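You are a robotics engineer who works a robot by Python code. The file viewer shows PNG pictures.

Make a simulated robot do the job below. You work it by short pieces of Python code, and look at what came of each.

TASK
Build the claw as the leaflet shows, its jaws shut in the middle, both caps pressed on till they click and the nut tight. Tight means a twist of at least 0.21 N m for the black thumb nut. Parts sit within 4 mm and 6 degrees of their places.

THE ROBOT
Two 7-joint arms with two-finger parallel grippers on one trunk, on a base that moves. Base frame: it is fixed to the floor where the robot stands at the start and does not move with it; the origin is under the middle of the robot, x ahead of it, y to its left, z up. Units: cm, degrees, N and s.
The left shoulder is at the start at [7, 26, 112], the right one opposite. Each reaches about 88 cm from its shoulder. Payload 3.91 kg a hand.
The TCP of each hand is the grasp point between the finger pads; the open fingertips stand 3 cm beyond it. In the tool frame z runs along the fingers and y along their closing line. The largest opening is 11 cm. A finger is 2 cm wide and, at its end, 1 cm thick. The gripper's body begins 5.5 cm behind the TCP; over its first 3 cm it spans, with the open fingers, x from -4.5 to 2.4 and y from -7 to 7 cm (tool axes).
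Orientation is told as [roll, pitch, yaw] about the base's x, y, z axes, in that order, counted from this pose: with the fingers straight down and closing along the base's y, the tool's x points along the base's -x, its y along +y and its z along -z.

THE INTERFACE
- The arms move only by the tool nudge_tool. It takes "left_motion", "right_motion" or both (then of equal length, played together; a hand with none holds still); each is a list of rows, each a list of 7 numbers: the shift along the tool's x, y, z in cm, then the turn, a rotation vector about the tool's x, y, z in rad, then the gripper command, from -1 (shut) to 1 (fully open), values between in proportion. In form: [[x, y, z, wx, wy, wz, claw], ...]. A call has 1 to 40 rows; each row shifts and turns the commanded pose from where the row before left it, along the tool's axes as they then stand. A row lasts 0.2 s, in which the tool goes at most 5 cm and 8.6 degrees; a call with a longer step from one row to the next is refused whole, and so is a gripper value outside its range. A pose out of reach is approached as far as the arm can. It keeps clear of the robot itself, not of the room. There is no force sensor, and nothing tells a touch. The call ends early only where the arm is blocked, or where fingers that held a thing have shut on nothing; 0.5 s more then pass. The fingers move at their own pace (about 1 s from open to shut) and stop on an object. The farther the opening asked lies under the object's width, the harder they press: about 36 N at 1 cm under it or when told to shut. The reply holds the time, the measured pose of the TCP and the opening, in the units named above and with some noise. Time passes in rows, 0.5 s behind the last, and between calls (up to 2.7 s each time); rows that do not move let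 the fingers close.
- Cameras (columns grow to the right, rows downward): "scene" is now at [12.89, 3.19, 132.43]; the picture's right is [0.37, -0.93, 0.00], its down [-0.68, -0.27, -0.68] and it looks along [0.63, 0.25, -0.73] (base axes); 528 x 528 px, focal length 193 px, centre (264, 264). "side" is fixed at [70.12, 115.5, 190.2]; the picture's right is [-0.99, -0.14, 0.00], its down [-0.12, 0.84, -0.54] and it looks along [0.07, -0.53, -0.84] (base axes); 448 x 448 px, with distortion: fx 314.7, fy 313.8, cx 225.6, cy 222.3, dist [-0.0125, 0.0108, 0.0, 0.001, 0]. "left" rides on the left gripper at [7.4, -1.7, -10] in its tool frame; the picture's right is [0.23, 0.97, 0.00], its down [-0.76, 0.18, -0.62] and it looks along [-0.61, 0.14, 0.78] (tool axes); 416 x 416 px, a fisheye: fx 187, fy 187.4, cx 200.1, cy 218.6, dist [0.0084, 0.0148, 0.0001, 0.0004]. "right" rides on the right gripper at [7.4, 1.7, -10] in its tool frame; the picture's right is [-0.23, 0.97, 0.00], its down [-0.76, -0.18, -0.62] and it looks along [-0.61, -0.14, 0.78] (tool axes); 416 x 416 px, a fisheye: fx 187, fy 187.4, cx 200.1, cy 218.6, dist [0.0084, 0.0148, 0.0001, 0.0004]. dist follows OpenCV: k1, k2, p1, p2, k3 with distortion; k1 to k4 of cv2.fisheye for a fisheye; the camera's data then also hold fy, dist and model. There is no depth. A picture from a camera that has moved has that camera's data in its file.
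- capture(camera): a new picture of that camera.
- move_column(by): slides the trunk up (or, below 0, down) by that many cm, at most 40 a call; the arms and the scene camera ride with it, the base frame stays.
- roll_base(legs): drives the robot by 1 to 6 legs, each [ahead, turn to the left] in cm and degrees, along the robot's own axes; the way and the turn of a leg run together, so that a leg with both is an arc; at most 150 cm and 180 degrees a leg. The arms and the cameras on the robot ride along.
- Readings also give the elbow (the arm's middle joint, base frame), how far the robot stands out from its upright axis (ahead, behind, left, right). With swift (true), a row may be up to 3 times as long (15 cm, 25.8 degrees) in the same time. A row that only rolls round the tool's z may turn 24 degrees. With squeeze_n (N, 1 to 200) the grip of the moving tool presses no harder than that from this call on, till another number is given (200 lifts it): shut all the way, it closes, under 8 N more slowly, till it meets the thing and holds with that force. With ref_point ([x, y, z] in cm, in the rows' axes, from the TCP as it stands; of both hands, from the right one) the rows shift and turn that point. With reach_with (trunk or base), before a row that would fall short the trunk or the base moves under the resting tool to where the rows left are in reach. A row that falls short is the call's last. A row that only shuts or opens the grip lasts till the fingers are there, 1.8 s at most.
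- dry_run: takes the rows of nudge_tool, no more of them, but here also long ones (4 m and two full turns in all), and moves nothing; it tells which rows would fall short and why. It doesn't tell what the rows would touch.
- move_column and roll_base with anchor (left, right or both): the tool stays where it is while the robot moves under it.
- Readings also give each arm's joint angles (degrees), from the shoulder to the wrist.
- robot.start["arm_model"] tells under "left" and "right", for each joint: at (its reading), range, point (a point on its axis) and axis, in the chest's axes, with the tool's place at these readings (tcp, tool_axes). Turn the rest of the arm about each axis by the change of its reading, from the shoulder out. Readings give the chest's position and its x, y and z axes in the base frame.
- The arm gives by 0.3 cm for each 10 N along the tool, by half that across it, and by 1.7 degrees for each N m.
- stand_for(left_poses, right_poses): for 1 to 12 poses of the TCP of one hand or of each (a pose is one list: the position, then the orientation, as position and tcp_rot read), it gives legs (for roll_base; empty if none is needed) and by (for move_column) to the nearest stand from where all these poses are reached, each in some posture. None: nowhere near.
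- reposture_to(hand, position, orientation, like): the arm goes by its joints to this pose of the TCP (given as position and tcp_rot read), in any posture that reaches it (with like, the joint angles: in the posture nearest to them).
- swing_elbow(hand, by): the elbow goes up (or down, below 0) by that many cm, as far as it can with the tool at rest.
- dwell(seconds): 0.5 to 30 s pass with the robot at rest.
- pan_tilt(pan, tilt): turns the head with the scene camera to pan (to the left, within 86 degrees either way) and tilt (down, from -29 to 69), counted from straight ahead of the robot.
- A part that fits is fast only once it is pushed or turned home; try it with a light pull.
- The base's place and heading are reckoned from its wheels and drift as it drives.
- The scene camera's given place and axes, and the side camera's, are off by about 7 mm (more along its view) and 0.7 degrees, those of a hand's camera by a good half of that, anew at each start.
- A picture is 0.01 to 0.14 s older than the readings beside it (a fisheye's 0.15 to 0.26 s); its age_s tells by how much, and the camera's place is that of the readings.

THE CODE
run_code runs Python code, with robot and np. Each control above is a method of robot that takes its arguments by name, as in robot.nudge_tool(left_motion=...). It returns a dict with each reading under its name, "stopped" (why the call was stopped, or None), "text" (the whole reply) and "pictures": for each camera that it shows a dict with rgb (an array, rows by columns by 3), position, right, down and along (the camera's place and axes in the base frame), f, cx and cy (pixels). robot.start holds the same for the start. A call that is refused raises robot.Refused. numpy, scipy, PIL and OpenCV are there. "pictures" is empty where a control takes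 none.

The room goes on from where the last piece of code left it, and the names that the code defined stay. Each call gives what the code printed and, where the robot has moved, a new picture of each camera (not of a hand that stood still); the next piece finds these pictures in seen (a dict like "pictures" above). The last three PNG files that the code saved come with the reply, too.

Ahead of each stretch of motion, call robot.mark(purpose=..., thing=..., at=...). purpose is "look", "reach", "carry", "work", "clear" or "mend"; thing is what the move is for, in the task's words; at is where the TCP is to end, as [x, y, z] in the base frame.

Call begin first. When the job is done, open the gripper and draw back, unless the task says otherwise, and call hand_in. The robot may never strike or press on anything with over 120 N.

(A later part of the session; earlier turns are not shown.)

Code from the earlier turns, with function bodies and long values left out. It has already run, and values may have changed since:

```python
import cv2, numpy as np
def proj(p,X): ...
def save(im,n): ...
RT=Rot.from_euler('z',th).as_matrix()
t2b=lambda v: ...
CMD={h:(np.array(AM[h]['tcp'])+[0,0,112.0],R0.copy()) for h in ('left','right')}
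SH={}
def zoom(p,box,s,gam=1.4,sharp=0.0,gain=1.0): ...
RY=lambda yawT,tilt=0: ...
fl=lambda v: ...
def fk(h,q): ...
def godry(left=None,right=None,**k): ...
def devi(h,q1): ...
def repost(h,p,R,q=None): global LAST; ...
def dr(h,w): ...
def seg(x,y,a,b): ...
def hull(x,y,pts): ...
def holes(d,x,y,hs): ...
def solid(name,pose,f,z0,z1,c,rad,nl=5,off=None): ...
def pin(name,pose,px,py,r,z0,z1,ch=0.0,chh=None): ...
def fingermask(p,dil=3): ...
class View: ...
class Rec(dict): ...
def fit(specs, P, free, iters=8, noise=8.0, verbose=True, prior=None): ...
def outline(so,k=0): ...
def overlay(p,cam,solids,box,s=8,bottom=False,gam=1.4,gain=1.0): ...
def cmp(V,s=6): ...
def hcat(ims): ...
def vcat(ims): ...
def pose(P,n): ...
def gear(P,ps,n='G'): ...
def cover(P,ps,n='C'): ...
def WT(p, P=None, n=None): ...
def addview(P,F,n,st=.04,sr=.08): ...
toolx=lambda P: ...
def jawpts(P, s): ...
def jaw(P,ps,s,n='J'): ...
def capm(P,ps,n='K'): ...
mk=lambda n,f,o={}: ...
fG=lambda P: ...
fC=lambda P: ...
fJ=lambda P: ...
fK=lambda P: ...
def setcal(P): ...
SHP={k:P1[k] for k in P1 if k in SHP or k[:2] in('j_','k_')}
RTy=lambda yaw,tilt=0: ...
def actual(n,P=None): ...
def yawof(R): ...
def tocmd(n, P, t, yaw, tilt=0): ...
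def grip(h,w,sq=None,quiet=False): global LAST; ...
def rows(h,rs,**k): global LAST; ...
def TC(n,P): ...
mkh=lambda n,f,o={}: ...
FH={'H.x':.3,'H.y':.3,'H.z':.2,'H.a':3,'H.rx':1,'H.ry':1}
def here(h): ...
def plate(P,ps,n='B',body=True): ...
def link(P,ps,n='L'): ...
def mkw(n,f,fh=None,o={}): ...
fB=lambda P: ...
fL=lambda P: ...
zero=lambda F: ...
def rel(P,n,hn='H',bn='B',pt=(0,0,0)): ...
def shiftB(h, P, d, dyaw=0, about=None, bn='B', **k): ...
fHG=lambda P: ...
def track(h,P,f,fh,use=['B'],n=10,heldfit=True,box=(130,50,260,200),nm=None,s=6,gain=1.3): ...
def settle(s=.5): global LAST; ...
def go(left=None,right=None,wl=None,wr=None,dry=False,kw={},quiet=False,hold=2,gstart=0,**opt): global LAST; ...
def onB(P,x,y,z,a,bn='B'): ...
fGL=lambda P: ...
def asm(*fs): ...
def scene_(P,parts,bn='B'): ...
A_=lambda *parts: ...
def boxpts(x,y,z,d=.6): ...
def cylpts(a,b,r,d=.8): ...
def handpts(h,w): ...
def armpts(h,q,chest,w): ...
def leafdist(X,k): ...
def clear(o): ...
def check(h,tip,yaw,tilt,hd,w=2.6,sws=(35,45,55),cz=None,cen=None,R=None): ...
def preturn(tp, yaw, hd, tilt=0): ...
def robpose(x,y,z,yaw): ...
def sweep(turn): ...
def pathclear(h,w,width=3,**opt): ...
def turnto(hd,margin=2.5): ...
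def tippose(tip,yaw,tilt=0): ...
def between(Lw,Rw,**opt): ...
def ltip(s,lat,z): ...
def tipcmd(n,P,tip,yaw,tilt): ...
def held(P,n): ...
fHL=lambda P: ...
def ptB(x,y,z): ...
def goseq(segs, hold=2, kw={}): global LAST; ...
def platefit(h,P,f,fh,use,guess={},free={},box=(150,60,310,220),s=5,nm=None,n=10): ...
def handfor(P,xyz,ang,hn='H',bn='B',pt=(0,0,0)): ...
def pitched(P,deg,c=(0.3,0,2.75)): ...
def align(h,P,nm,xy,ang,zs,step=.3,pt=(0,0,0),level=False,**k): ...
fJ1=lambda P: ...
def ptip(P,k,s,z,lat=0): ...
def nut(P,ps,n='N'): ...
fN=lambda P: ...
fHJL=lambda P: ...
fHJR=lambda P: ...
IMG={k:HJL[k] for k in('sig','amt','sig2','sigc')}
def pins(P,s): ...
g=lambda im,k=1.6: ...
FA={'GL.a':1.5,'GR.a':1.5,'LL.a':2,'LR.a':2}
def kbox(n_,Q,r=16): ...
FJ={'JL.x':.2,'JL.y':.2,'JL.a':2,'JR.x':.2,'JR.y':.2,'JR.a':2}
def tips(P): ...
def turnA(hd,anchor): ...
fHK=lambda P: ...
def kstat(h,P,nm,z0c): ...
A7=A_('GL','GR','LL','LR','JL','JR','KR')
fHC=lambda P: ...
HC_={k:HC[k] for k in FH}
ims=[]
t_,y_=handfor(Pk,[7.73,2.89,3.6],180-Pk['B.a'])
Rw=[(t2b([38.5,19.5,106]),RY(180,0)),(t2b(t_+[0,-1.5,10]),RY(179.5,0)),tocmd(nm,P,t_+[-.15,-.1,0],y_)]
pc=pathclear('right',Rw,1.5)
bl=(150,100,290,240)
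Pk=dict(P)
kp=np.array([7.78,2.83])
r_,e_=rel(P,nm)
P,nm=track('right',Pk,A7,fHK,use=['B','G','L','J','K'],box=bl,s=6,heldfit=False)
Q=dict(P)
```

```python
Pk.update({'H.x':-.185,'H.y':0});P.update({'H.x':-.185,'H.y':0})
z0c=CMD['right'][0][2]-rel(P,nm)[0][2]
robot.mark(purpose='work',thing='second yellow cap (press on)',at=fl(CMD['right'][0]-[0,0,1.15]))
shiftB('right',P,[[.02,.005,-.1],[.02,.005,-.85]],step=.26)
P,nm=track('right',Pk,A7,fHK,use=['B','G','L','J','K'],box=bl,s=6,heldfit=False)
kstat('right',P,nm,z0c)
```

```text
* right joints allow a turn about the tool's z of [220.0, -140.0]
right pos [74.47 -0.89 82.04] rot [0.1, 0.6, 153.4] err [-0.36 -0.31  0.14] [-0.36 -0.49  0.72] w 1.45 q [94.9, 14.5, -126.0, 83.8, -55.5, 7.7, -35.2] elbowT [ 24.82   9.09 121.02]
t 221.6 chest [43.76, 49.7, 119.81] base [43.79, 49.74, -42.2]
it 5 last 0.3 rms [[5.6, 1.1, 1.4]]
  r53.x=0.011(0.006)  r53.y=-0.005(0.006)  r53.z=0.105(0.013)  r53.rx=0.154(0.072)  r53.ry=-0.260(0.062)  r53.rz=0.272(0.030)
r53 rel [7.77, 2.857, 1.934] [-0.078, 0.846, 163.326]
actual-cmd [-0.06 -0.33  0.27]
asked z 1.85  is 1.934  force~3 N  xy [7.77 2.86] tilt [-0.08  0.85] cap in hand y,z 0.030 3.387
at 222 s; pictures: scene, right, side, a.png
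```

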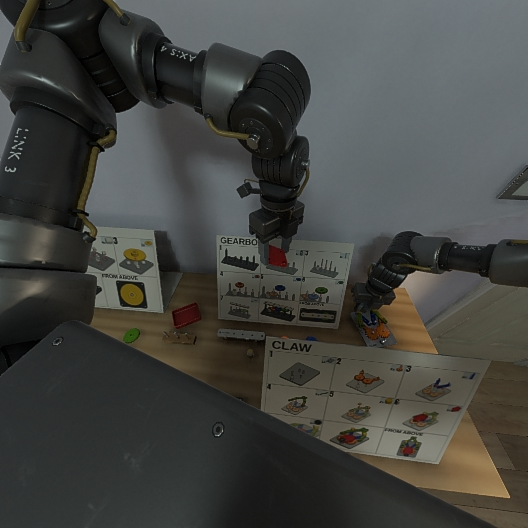

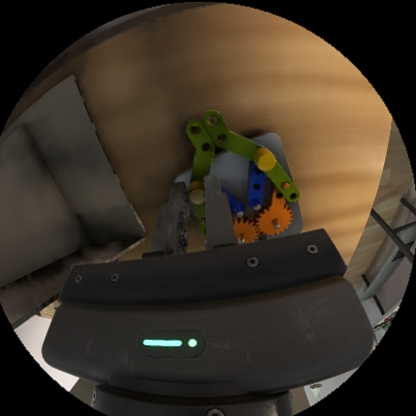

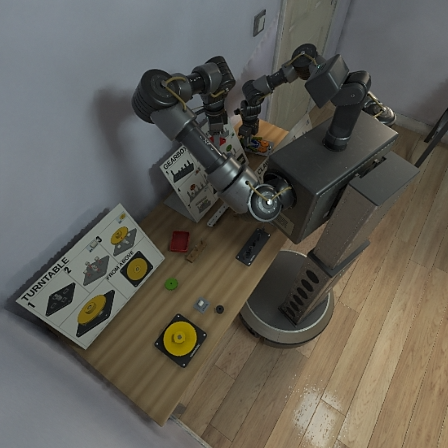

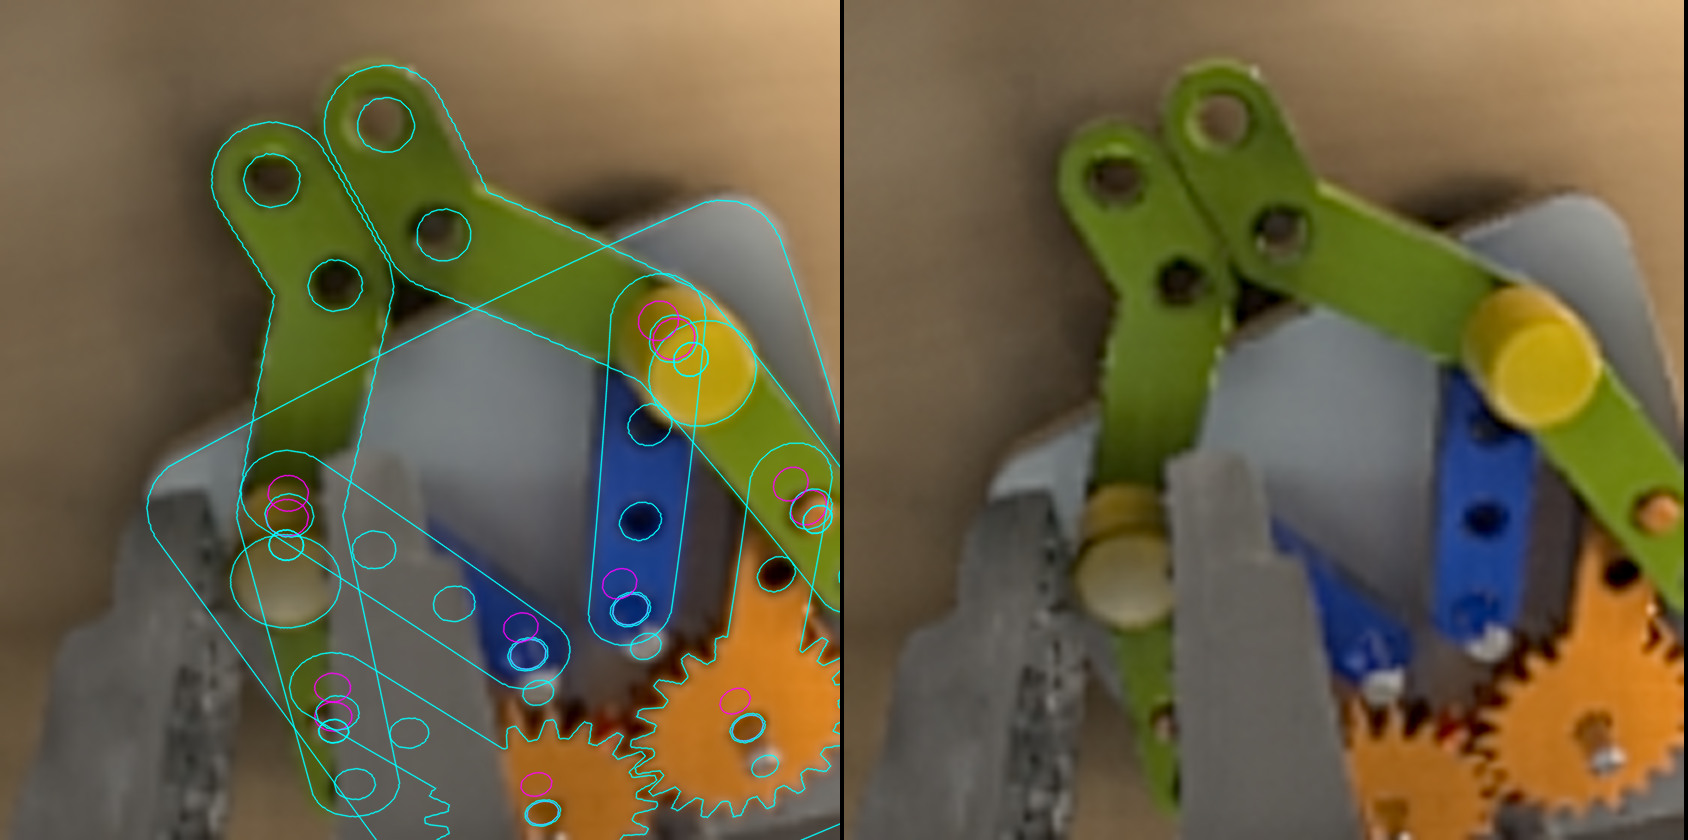

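```python
shiftB('right',P,[[0,0,-1.18]],step=.24,hold=2)
P,nm=track('right',Pk,A7,fHK,use=['B','G','L','J','K'],box=bl,s=6,heldfit=False)
kstat('right',P,nm,z0c);nP=nm
zs=rel(P,nm)[0][2]
assert zs<1.66
up=zs+.25-(CMD['right'][0][2]-z0c)
robot.mark(purpose='work',thing='second yellow cap (light pull)',at=fl(CMD['right'][0]+[0,0,up]))
shiftB('right',P,[[0,0,up]],step=.35)
P,nm=track('right',Pk,A7,fHK,use=['B','GR','LR','JR','KR'],box=bl,s=6,heldfit=False)
kstat('right',P,nm,z0c)
Q,_=fit([mkw(nm,A7,fHK,dict(use=['JL']))],P,{'JL.x':.1,'JL.y':.1,'JL.a':1,'JL.z':.4},iters=15)
save(hcat([zoom(SH[n_],bl,6,sharp=.5,gain=1.5) for n_ in(nP,nm)]),'b.png')
```

```text
* right joints allow a turn about the tool's z of [220.0, -140.0]
right pos [74.63 -0.88 81.64] rot [0.3, 0.8, 153.5] err [-0.2  -0.3   0.92] [-0.63 -0.58  0.82] w 1.45 q [94.3, 14.1, -126.1, 82.9, -55.4, 7.5, -35.5] elbowT [ 24.96   9.25 120.6 ]
t 223.3 chest [43.59, 49.78, 119.83] base [43.79, 49.74, -42.3]
it 10 last 0.2 rms [[5.2, 1.1, 1.6]]
  r54.x=-0.125(0.006)  r54.y=-0.037(0.005)  r54.z=0.059(0.013)  r54.rx=0.211(0.068)  r54.ry=-0.084(0.060)  r54.rz=0.093(0.029)
r54 rel [7.761, 2.875, 1.482] [0.045, 0.883, 163.218]
actual-cmd [-0.08 -0.31  1.  ]
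asked z 0.67  is 1.482  force~27 N  xy [7.76 2.88] tilt [0.04 0.88] cap in hand y,z 0.009 3.374
  * right joints allow a turn about the tool's z of [220.0, -140.0]
right pos [74.61 -0.87 81.94] rot [0.1, 0.7, 153.4] err [-0.22 -0.29  0.16] [-0.41 -0.58  0.72] w 1.45 q [94.7, 14.5, -125.8, 83.6, -55.6, 7.5, -35.3] elbowT [ 24.8    8.97 120.81]
t 224.8 chest [43.76, 49.81, 119.87] base [43.79, 49.74, -42.2]
it 5 last 0.3 rms [[5.3, 1.1, 1.5]]
  r55.x=-0.058(0.007)  r55.y=0.015(0.006)  r55.z=0.013(0.015)  r55.rx=0.077(0.071)  r55.ry=-0.050(0.066)  r55.rz=0.160(0.036)
r55 rel [7.768, 2.865, 1.703] [0.02, 0.766, 163.222]
actual-cmd [-0.06 -0.32  0.16]
asked z 1.73  is 1.703  force~-1 N  xy [7.77 2.87] tilt [0.02 0.77] cap in hand y,z 0.018 3.369
it 1 last 0.1 rms [[3.1, 0.4, 1.1]]
  JL.x=4.375(0.020)  JL.y=3.899(0.025)  JL.a=-17.679(0.207)  JL.z=-0.018(0.074)
at 225 s; pictures: scene, side, a.png, b.png
```

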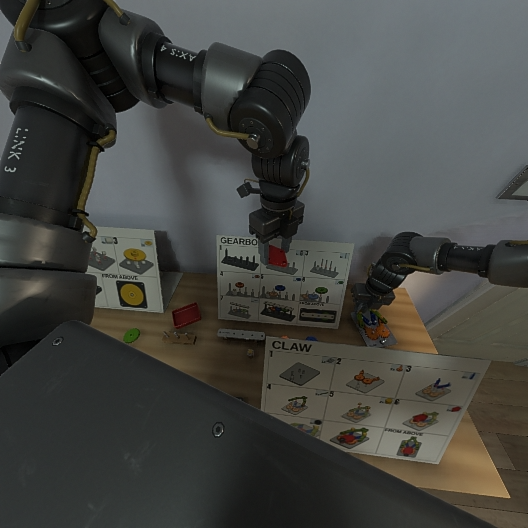

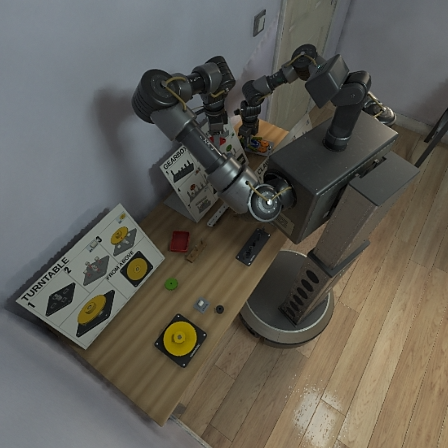

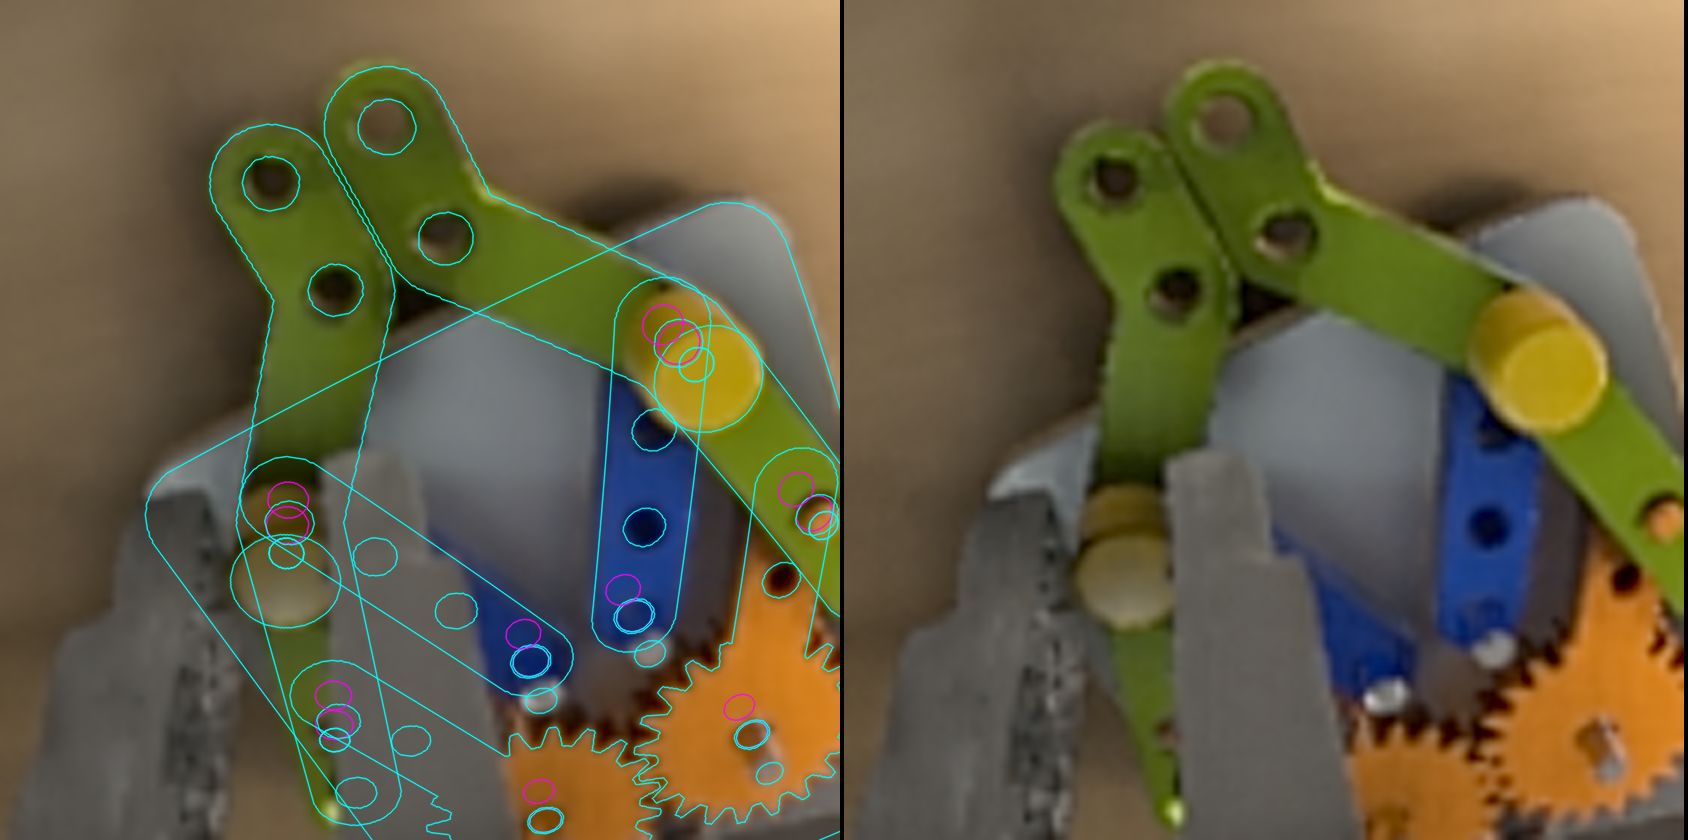

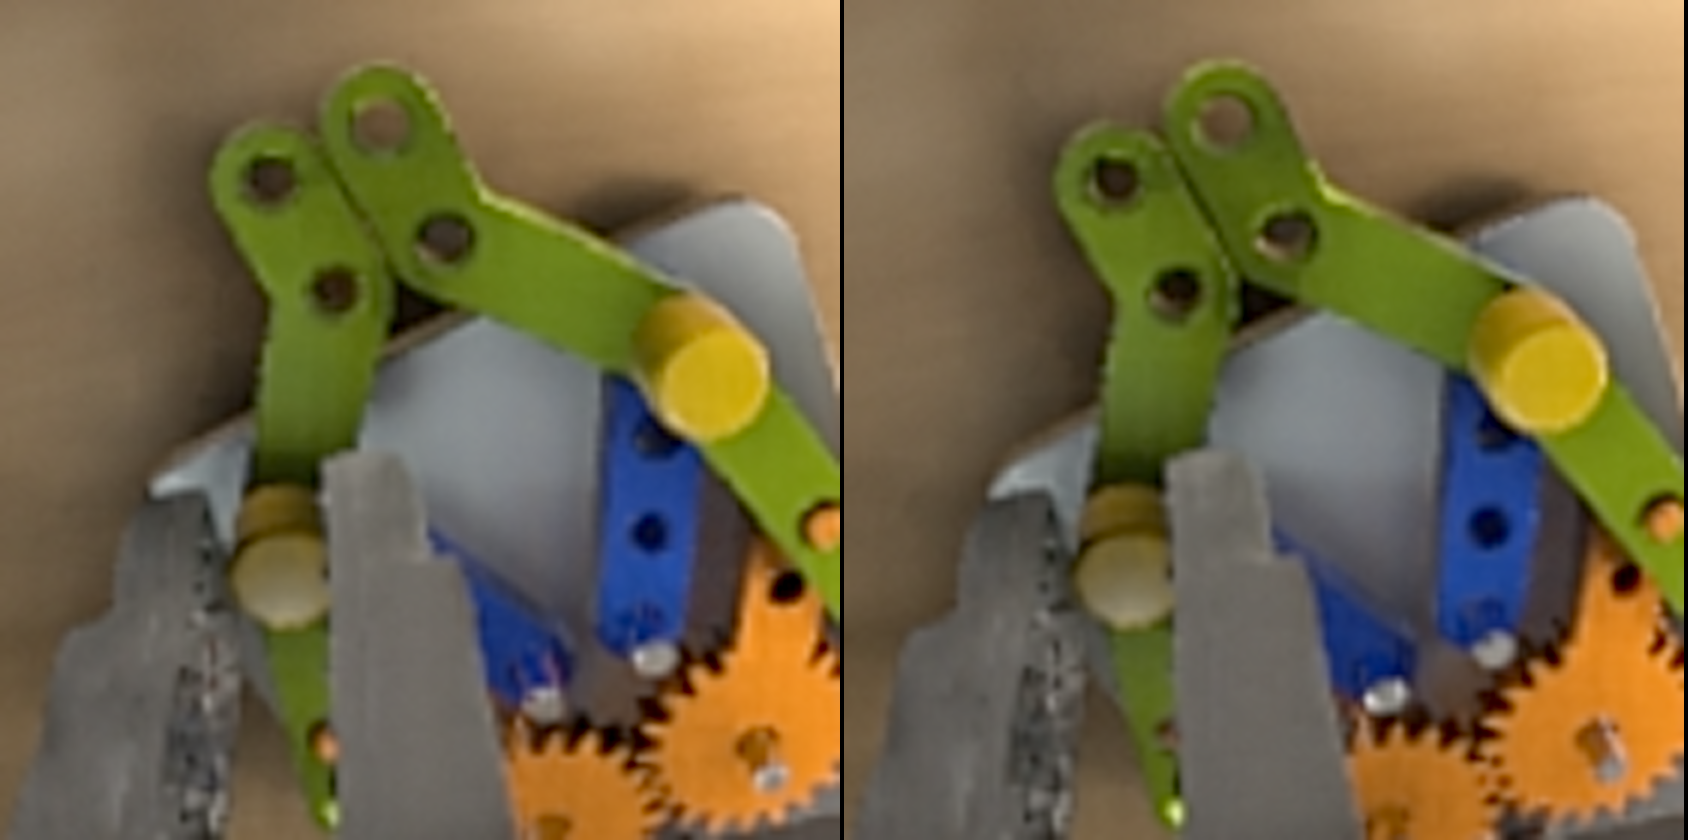

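```python
def shiftpx(a_,b_,bx_):
    x0,y0,x1,y1=bx_;A=SH[a_]['rgb'].astype(np.float32);B=SH[b_]['rgb'].astype(np.float32);best=[]
    for dx in np.arange(-3,3.01,.1):
        for dy in np.arange(-3,3.01,.1):
            Bs=cv2.warpAffine(B[y0-8:y1+8,x0-8:x1+8],np.float32([[1,0,-dx],[0,1,-dy]]),(x1-x0+16,y1-y0+16),flags=cv2.INTER_CUBIC)[8:-8,8:-8]
            D=Bs-A[y0:y1,x0:x1];best.append((D.std(),round(dx,1),round(dy,1)))
    return np.round(min(best),2)
for k_,b_ in dict(jawtail=(196,226,203,240),linkend=(240,203,248,211),platepin=(236,214,245,222),rightlinkhole=(253,184,263,194),gearR=(262,208,280,232),gearL=(236,220,255,238)).items(): print(k_,shiftpx('r54','r55',b_))
D=np.clip(128+5*(SH['r55']['rgb'].astype(float)-SH['r54']['rgb']),0,255).astype(np.uint8)
D1=np.clip(128+5*(SH['r43']['rgb'].astype(float)-SH['r42']['rgb']),0,255).astype(np.uint8)
save(hcat([cv2.resize(D[100:250,150:300],None,fx=5,fy=5,interpolation=cv2.INTER_CUBIC),cv2.resize(D1[110:260,90:240],None,fx=5,fy=5,interpolation=cv2.INTER_CUBIC)]),'c.png')
```

```text
jawtail [ 2.02 -0.3  -0.7 ]
linkend [ 4.13 -0.4  -1.2 ]
platepin [14.74 -0.3  -0.9 ]
rightlinkhole [ 3.32 -0.9  -0.9 ]
gearR [ 6.91 -0.7  -1.2 ]
gearL [ 6.32 -0.3  -1.4 ]
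at 225 s; pictures: c.png
```

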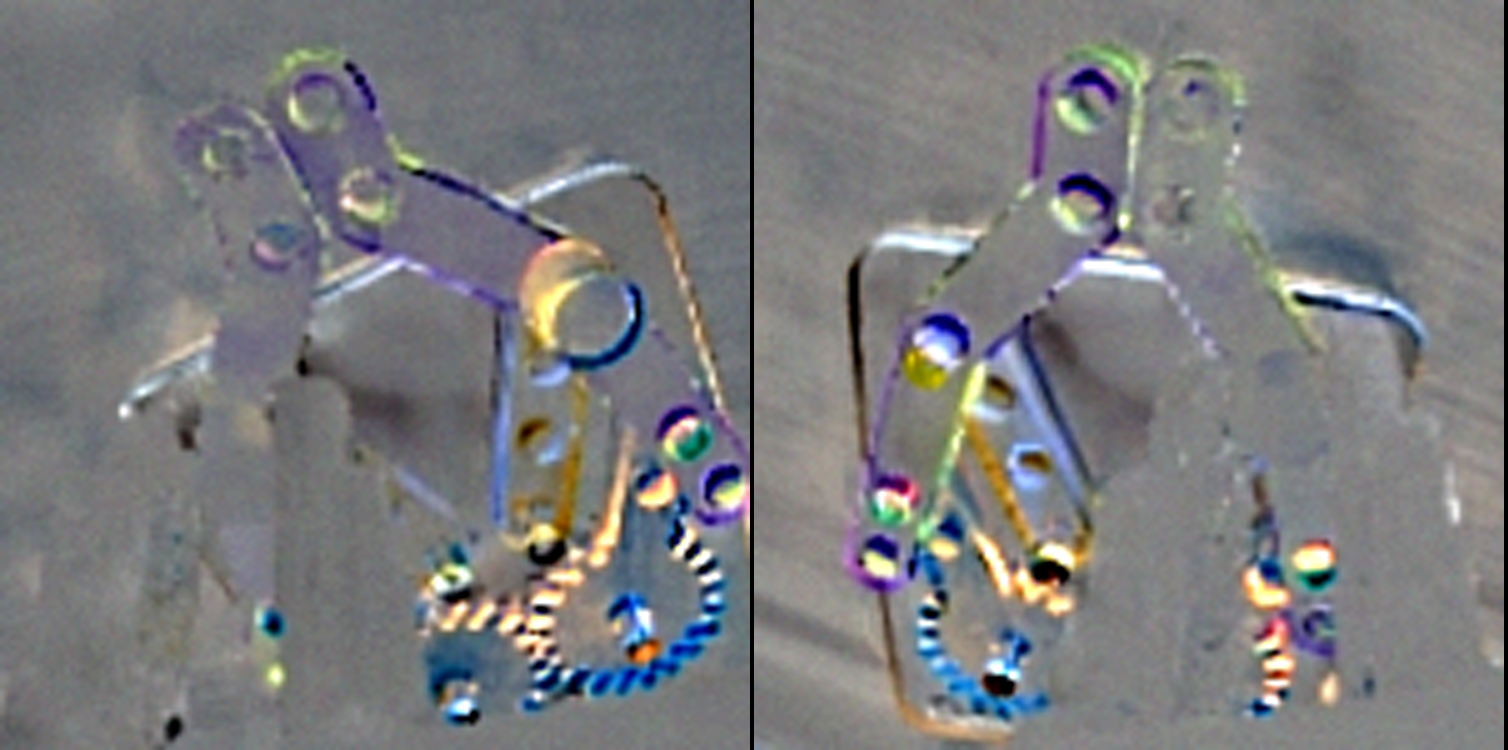

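```python
p0,R_=CMD['right'];p1=p0-[0,0,.27]
robot.mark(purpose='clear',thing='second yellow cap',at=fl(t2b([28,22,110])))
goseq([dict(right=[(p1,R_)],n=2),dict(right=[(p1,R_)],n=3,wr=2.4),dict(right=[(p1+[0,0,2.5],R_),(p1+RT@[-2,-2.5,7],R_)],step=2.5,rnd=1)])
A8=A_('GL','GR','LL','LR','JL','JR','KR','KL')
P,nm=platefit('right',{**Pk,'KL.x':0,'KL.y':0,'KL.z':0,'LL.a':24.5},A8,None,['B','G','L','J','K'],free={**FA,**FJ,'KR.z':.3,'KL.z':.3,'JR.z':.2,'JL.z':.2},box=(120,70,260,220),s=6)
Pk=dict(P);print(tips(P))
```

```text
* right joints allow a turn about the tool's z of [210.0, -140.0]
right pos [71.62 -2.2  88.68] rot [0.0, 0.8, 153.4] err [-0.3  -0.29  0.17] [-0.36 -0.71  0.72] w 2.42 q [102.5, 21.0, -123.4, 93.6, -60.2, 9.2, -33.8] elbowT [ 21.76   5.31 126.16]
t 227.6 chest [43.76, 49.79, 119.87] base [43.79, 49.74, -42.2]
it 4 last 0.3 rms [[4.8, 1.0, 1.3]]
  B.x=34.193(0.018)  B.y=16.305(0.016)  B.a=16.614(0.132)  B.z=76.751(0.022)  GL.a=24.700(0.284)  GR.a=-24.676(0.149)  LL.a=23.961(0.392)  LR.a=-25.305(0.204)  JL.x=4.374(0.018)  JL.y=3.983(0.025)  JL.a=-18.206(0.209)  JR.x=4.351(0.018)  JR.y=-4.050(0.011)  JR.a=17.334(0.137)  KR.z=0.071(0.060)  KL.z=0.110(0.084)  JR.z=0.175(0.050)  JL.z=0.015(0.088)  r56.x=0.000(0.001)  r56.y=0.000(0.001)  r56.z=0.000(0.001)  r56.rx=0.115(0.065)  r56.ry=0.042(0.084)  r56.rz=0.013(0.094)
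[[[ 7.77  2.87]
  [10.35  0.68]
  [11.93  0.67]]

 [[ 7.76 -2.98]
  [10.38 -0.84]
  [11.95 -0.85]]]
at 228 s; pictures: scene, right, side, a.png
```

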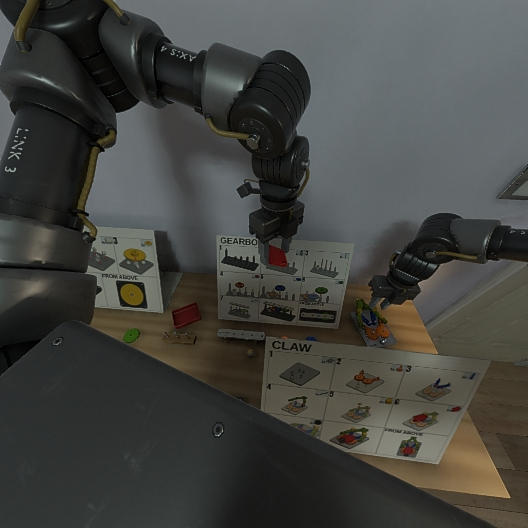

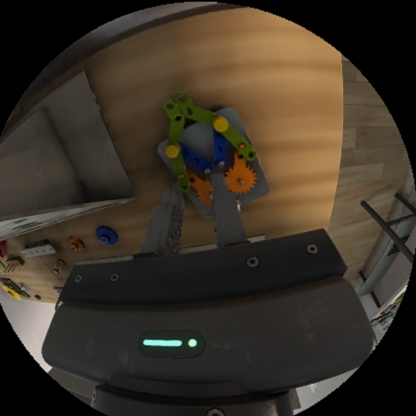

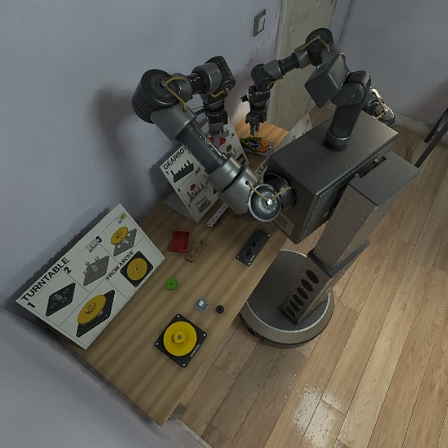

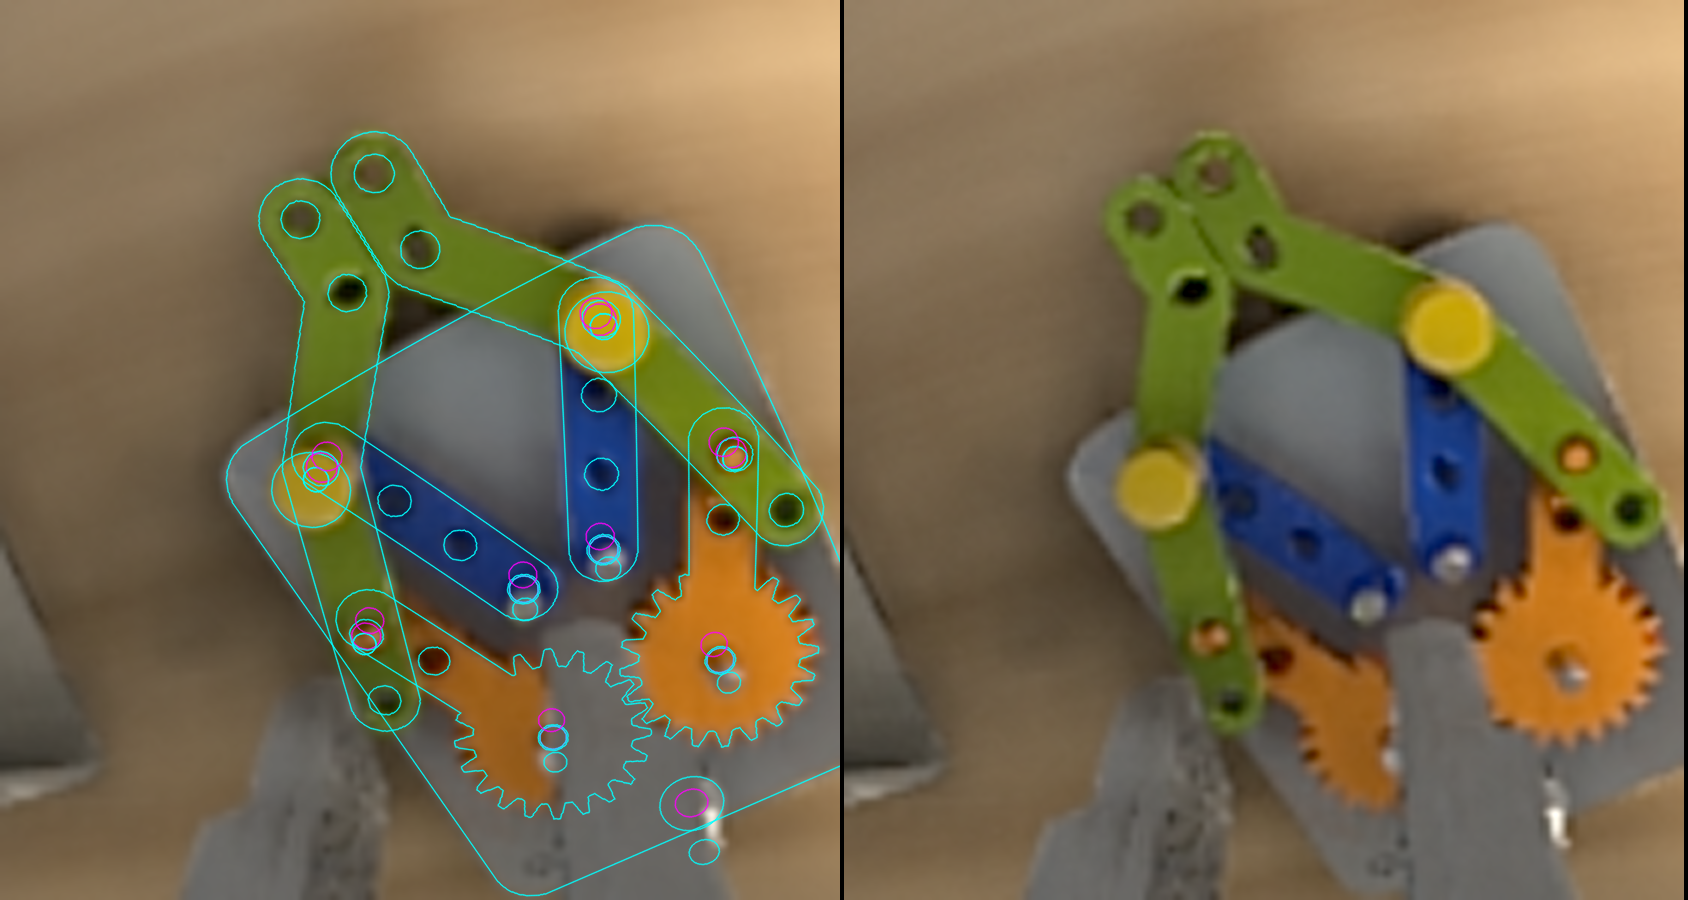

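```python
Rw=[(t2b([36,17,106]),RY(180,0)),(t2b([29,18,111]),RY(180,0))]
print(pathclear('right',Rw))
godry(right=Rw)
robot.mark(purpose='carry',thing='red cover',at=fl(t2b([34.1,16.2,80.8])))
turnto(-45)
print(here('left'),here('right'))
AS={k:Pk[k] for k in Pk if k[:3] in('GL.','GR.','LL.','LR.','JL.','JR.','KL.','KR.')};AS.update({'JL.z':0,'JR.z':0.05,'KL.z':0,'KR.z':0,'LL.a':24.4})
Pc={**IMG,**SHP,**AS,**HC_,'B.x':34.0,'B.y':16.15,'B.z':76.8,'B.a':16.4}
P,nm=platefit('left',Pc,A8,fHC,['B','G','L','J','K'],box=(150,70,320,240),s=5)
Q,_=fit([mkh(nm,fHC)],P,FH,iters=20)
```

```text
fing:6.8g body:5.0g flange:9.0g cam:7.3w j6:9.0g j5:11.7w
  * right joints allow a turn about the tool's z of [190.0, -150.0]
right pos [ 61.93   1.31 111.25] rot [0.2, 0.6, 154.1] err [-0.57 -0.24  0.25] [-0.45 -0.45  0.8 ] w 2.42 q [133.7, 32.3, -118.4, 118.4, -70.0, 29.8, -23.7] elbowT [  9.93   1.94 141.83]
t 229.8 chest [43.8, 49.61, 120.01] base [43.79, 49.73, -42.2]
left fing:10.1c body:13.5w flange:15.8w cam:12.4w j6:14.1w j5:16.5w fore:9.7w elb:6.0w up:9.8w
right fing:5.5c body:14.0c flange:18.9c cam:17.8w j6:23.1w j5:25.6w fore:29.7w elb:33.5c up:27.0c
left pos [ 69.06  11.33 109.95] rot [0.2, -0.6, 168.7] err [-0.46  0.14 -0.07] [-0.08  0.63 -0.43] w 5.66 q [126.5, 19.0, -106.4, 116.7, -70.0, 28.9, 68.7] elbowT [ 41.92  51.39 140.93]
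right pos [ 35.23  -1.23 111.01] rot [0.2, 0.4, 124.0] err [-0.69  0.02 -0.01] [-0.44 -0.05  0.79] w 2.42 q [133.6, 32.3, -118.4, 118.4, -69.9, 29.7, -23.8] elbowT [-17.93  -1.28 141.92]
t 231.8 chest [43.84, 49.71, 120.03] base [43.77, 49.69, -72.3]
[[0.3067, -0.9518, -0.0004], [0.9518, 0.3067, -0.001], [0.0011, -0.0001, 1.0]] -72.13942117448589 T [ -9.31  52.64 120.03] -45.43942117448589
(array([ 30.94,  29.77, 110.02]), np.float64(-164.17178912765246)) (array([  6.52,   3.56, 111.02]), np.float64(149.9099665567618))
it 8 last 0.2 rms [[4.7, 0.7, 1.0]]
  B.x=33.962(0.045)  B.y=16.289(0.029)  B.a=17.047(0.133)  B.z=76.640(0.052)  l42.x=0.000(0.001)  l42.y=-0.000(0.001)  l42.z=0.000(0.001)  l42.rx=0.047(0.042)  l42.ry=0.100(0.071)  l42.rz=-0.010(0.089)
l42 rel [0.39, 13.83, 30.135] [0.216, 1.355, -1.942]
it 3 last 0.2 rms [[4.5, 1.2, 0.5]]
  H.x=-0.123(0.013)  H.y=-0.020(0.005)  H.z=3.158(0.021)  H.a=179.695(0.100)  H.rx=0.347(0.278)  H.ry=1.437(0.261)
at 232 s; pictures: scene, right, left, side, a.png
```

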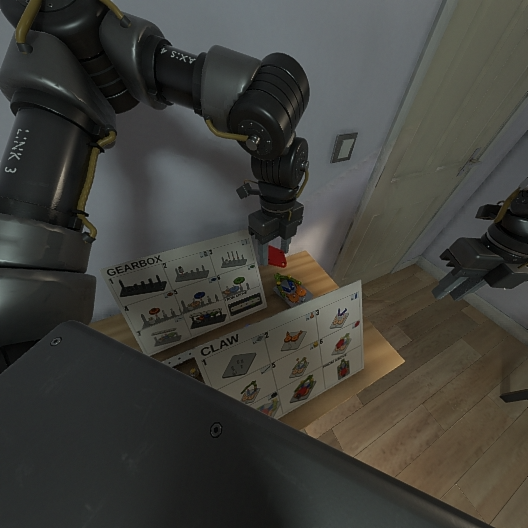

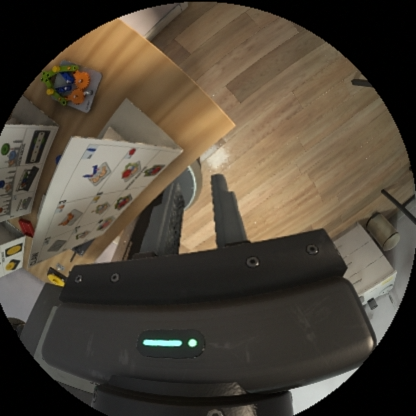

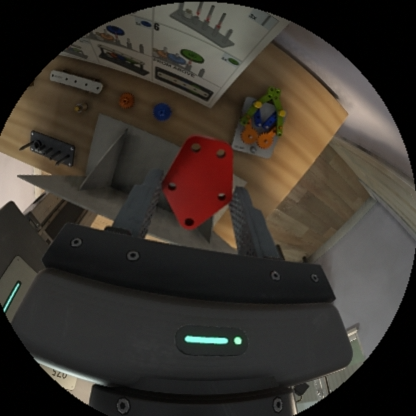

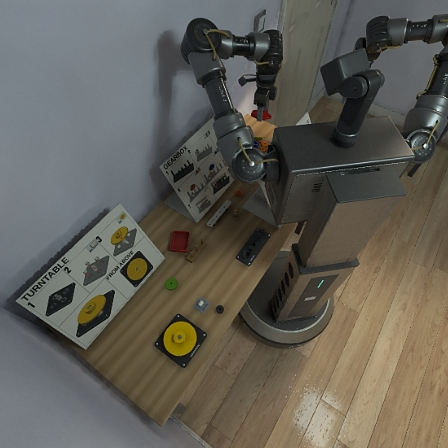

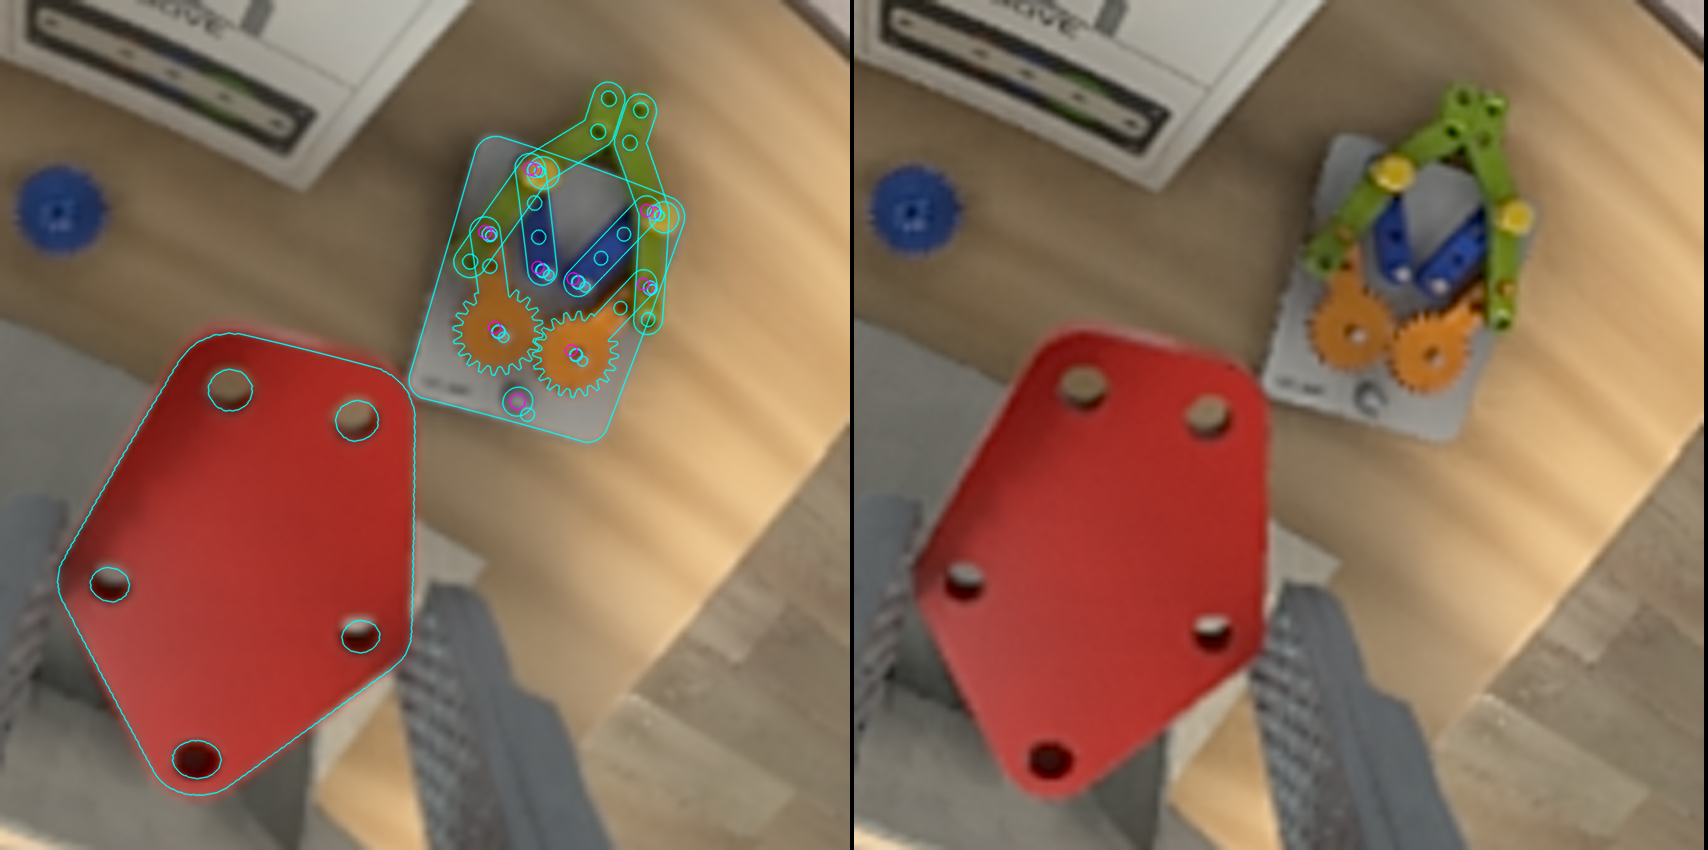

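```python
Pc.update({'B.x':33.98,'B.y':16.2,'B.a':16.7,'H.ry':.9,'H.z':3.18,'H.y':-.015,'H.a':179.72})
t_,y_=handfor(Pc,[0,0,4.6],0);print(t_,y_)
Lw=[(t2b([33,18,106]),RY(y_,0)),(t2b(t_+[0,0,8]),RY(y_,0)),tocmd(nm,P,t_,y_)]
pc=pathclear('left',Lw,5.7);print(pc)
assert min(float(x.split(':')[1][:-1]) for x in pc.split())>3
godry(Lw)
bcv=(130,70,290,260)
P,nm=platefit('left',Pc,A8,fHC,['B','G','L','J','K'],free={**FA,**FJ},box=bcv,s=5)
Q,_=fit([mkh(nm,fHC)],P,FH,iters=20);print(rel(Q,nm))
```

```text
[34.11 16.22 84.58] -163.02
fing:8.8g body:8.9g flange:11.4c cam:6.8g j6:10.0c j5:10.7c
  * left joints allow a turn about the tool's z of [230.0, -130.0]
left pos [66.1  -2.25 84.83] rot [0.2, -0.7, 170.1] err [-0.65  0.22  0.19] [-0.08  0.72 -0.66] w 5.66 q [96.7, -0.4, -124.6, 76.6, -56.7, 14.4, 51.5] elbowT [ 38.61  37.15 122.81]
t 234.4 chest [43.8, 49.64, 120.0] base [43.77, 49.69, -72.3]
it 6 last 0.2 rms [[4.0, 0.8, 1.0]]
  B.x=34.033(0.011)  B.y=16.261(0.011)  B.a=16.569(0.092)  B.z=76.984(0.014)  GL.a=24.682(0.217)  GR.a=-24.369(0.153)  LL.a=24.991(0.136)  LR.a=-24.505(0.178)  JL.x=4.321(0.010)  JL.y=4.018(0.011)  JL.a=-18.134(0.117)  JR.x=4.313(0.009)  JR.y=-3.998(0.008)  JR.a=17.628(0.098)  l43.x=0.000(0.001)  l43.y=0.000(0.001)  l43.z=-0.000(0.001)  l43.rx=-0.043(0.072)  l43.ry=0.051(0.083)  l43.rz=0.037(0.072)
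l43 rel [-0.362, -0.038, 4.645] [0.106, 1.63, 0.041]
it 2 last 0.2 rms [[4.2, 1.3, 1.3]]
  H.x=-0.138(0.013)  H.y=-0.014(0.006)  H.z=3.211(0.023)  H.a=179.800(0.124)  H.rx=0.204(0.333)  H.ry=1.593(0.289)
(array([-0.37, -0.04,  4.61]), array([-0.03,  2.32,  0.12]))
at 234 s; pictures: scene, left, side, a.png
```

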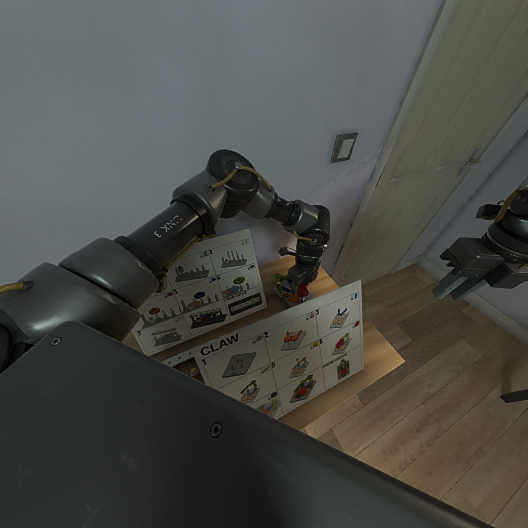

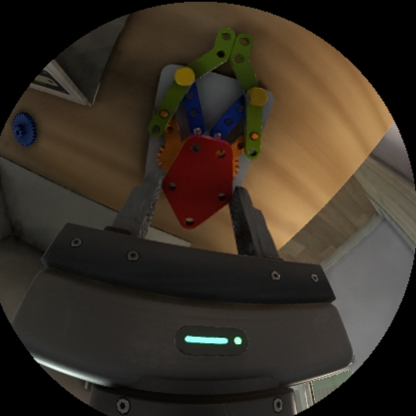

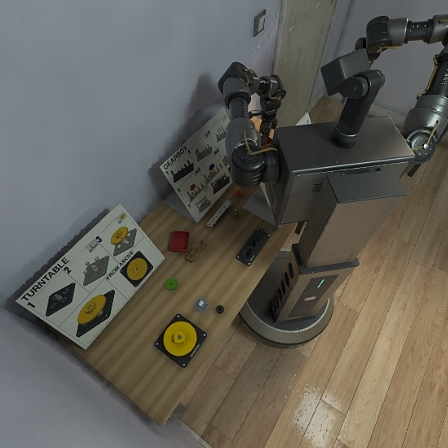

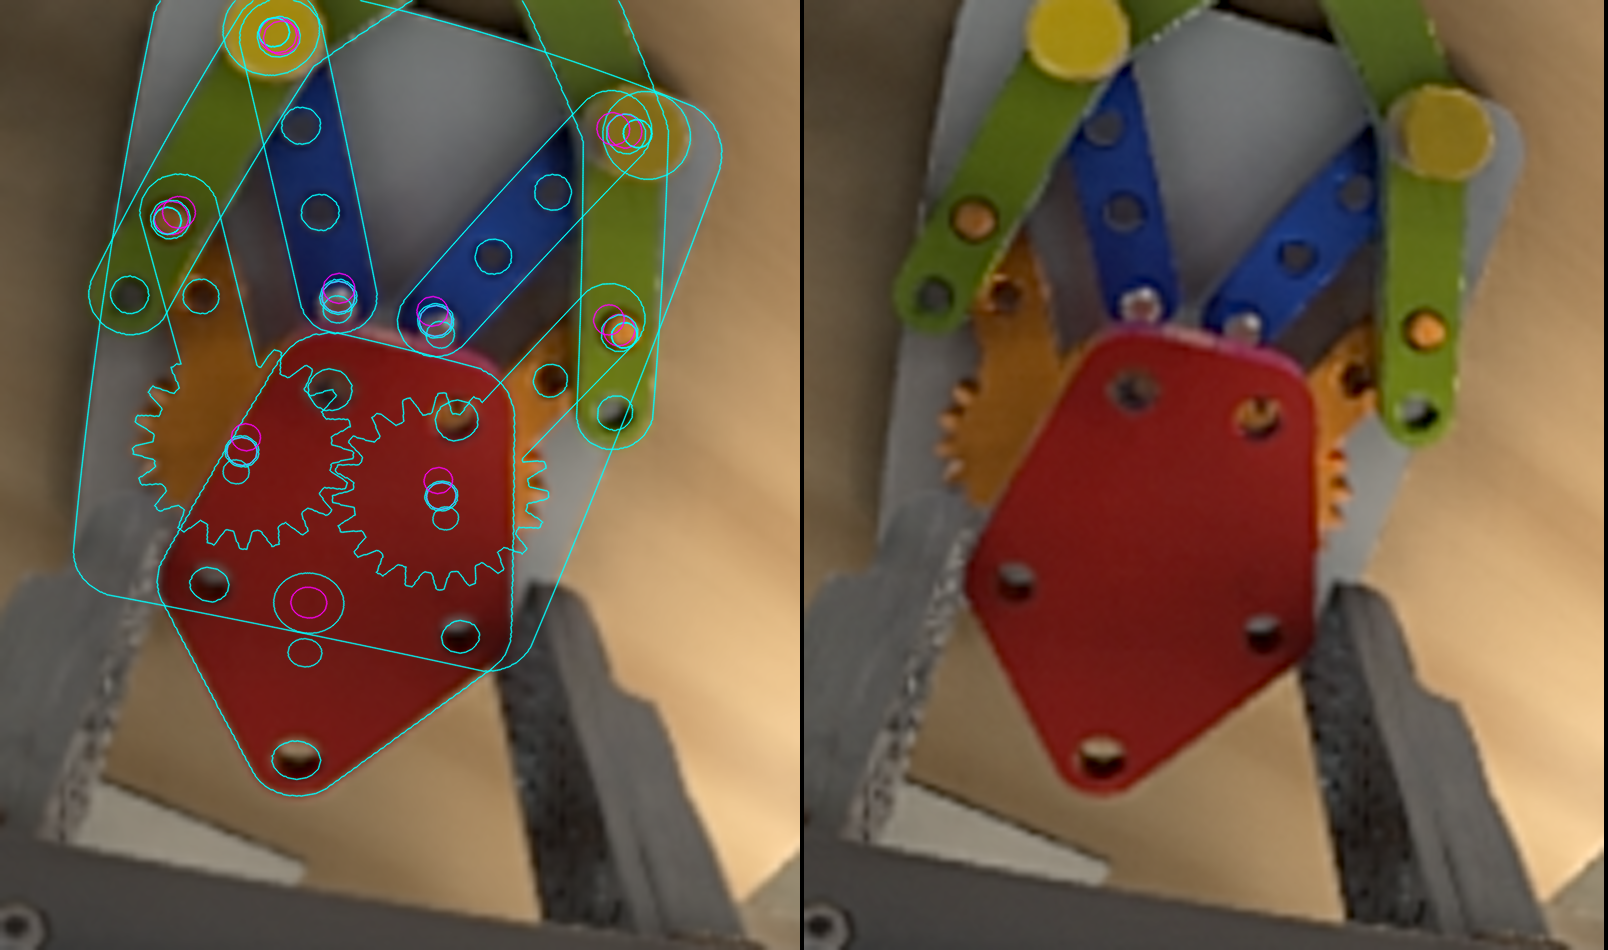

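```python
Pc=dict(P)
align('left',Pc,nm,[0,0],0,[3.6,2.95],step=.6,level=True,astep=1)
bcv=(130,90,290,260)
P,nm=track('left',Pc,A8,fHC,use=['B','G','L','J','K'],box=bcv,s=5,heldfit=False)
PS=(SHP['sx'],0,0);print(rel(P,nm,pt=PS)[0]-PS)
```

```text
shift [[0.362, 0.038, -1.045], [0.362, 0.038, -1.695]] turn [-0.39 -1.59 -0.04]
  * left joints allow a turn about the tool's z of [230.0, -130.0]
left pos [66.07 -2.36 83.  ] rot [0.3, 1.0, 170.2] err [-0.96  0.11  0.06] [-0.06  0.65 -0.53] w 5.66 q [95.0, -1.8, -125.8, 74.8, -56.9, 13.0, 51.3] elbowT [ 37.83  36.4  121.53]
t 235.7 chest [43.81, 49.63, 120.0] base [43.77, 49.69, -72.3]
it 6 last 0.1 rms [[4.0, 0.9, 1.1]]
  l44.x=0.031(0.007)  l44.y=0.121(0.010)  l44.z=0.171(0.010)  l44.rx=-0.001(0.082)  l44.ry=0.123(0.068)  l44.rz=-0.061(0.033)
l44 rel [-0.113, -0.027, 3.067] [0.135, -0.034, 0.067]
actual-cmd [-0.85 -0.22  0.29]
[-0.11 -0.03  3.07]
at 236 s; pictures: scene, left, side, a.png
```

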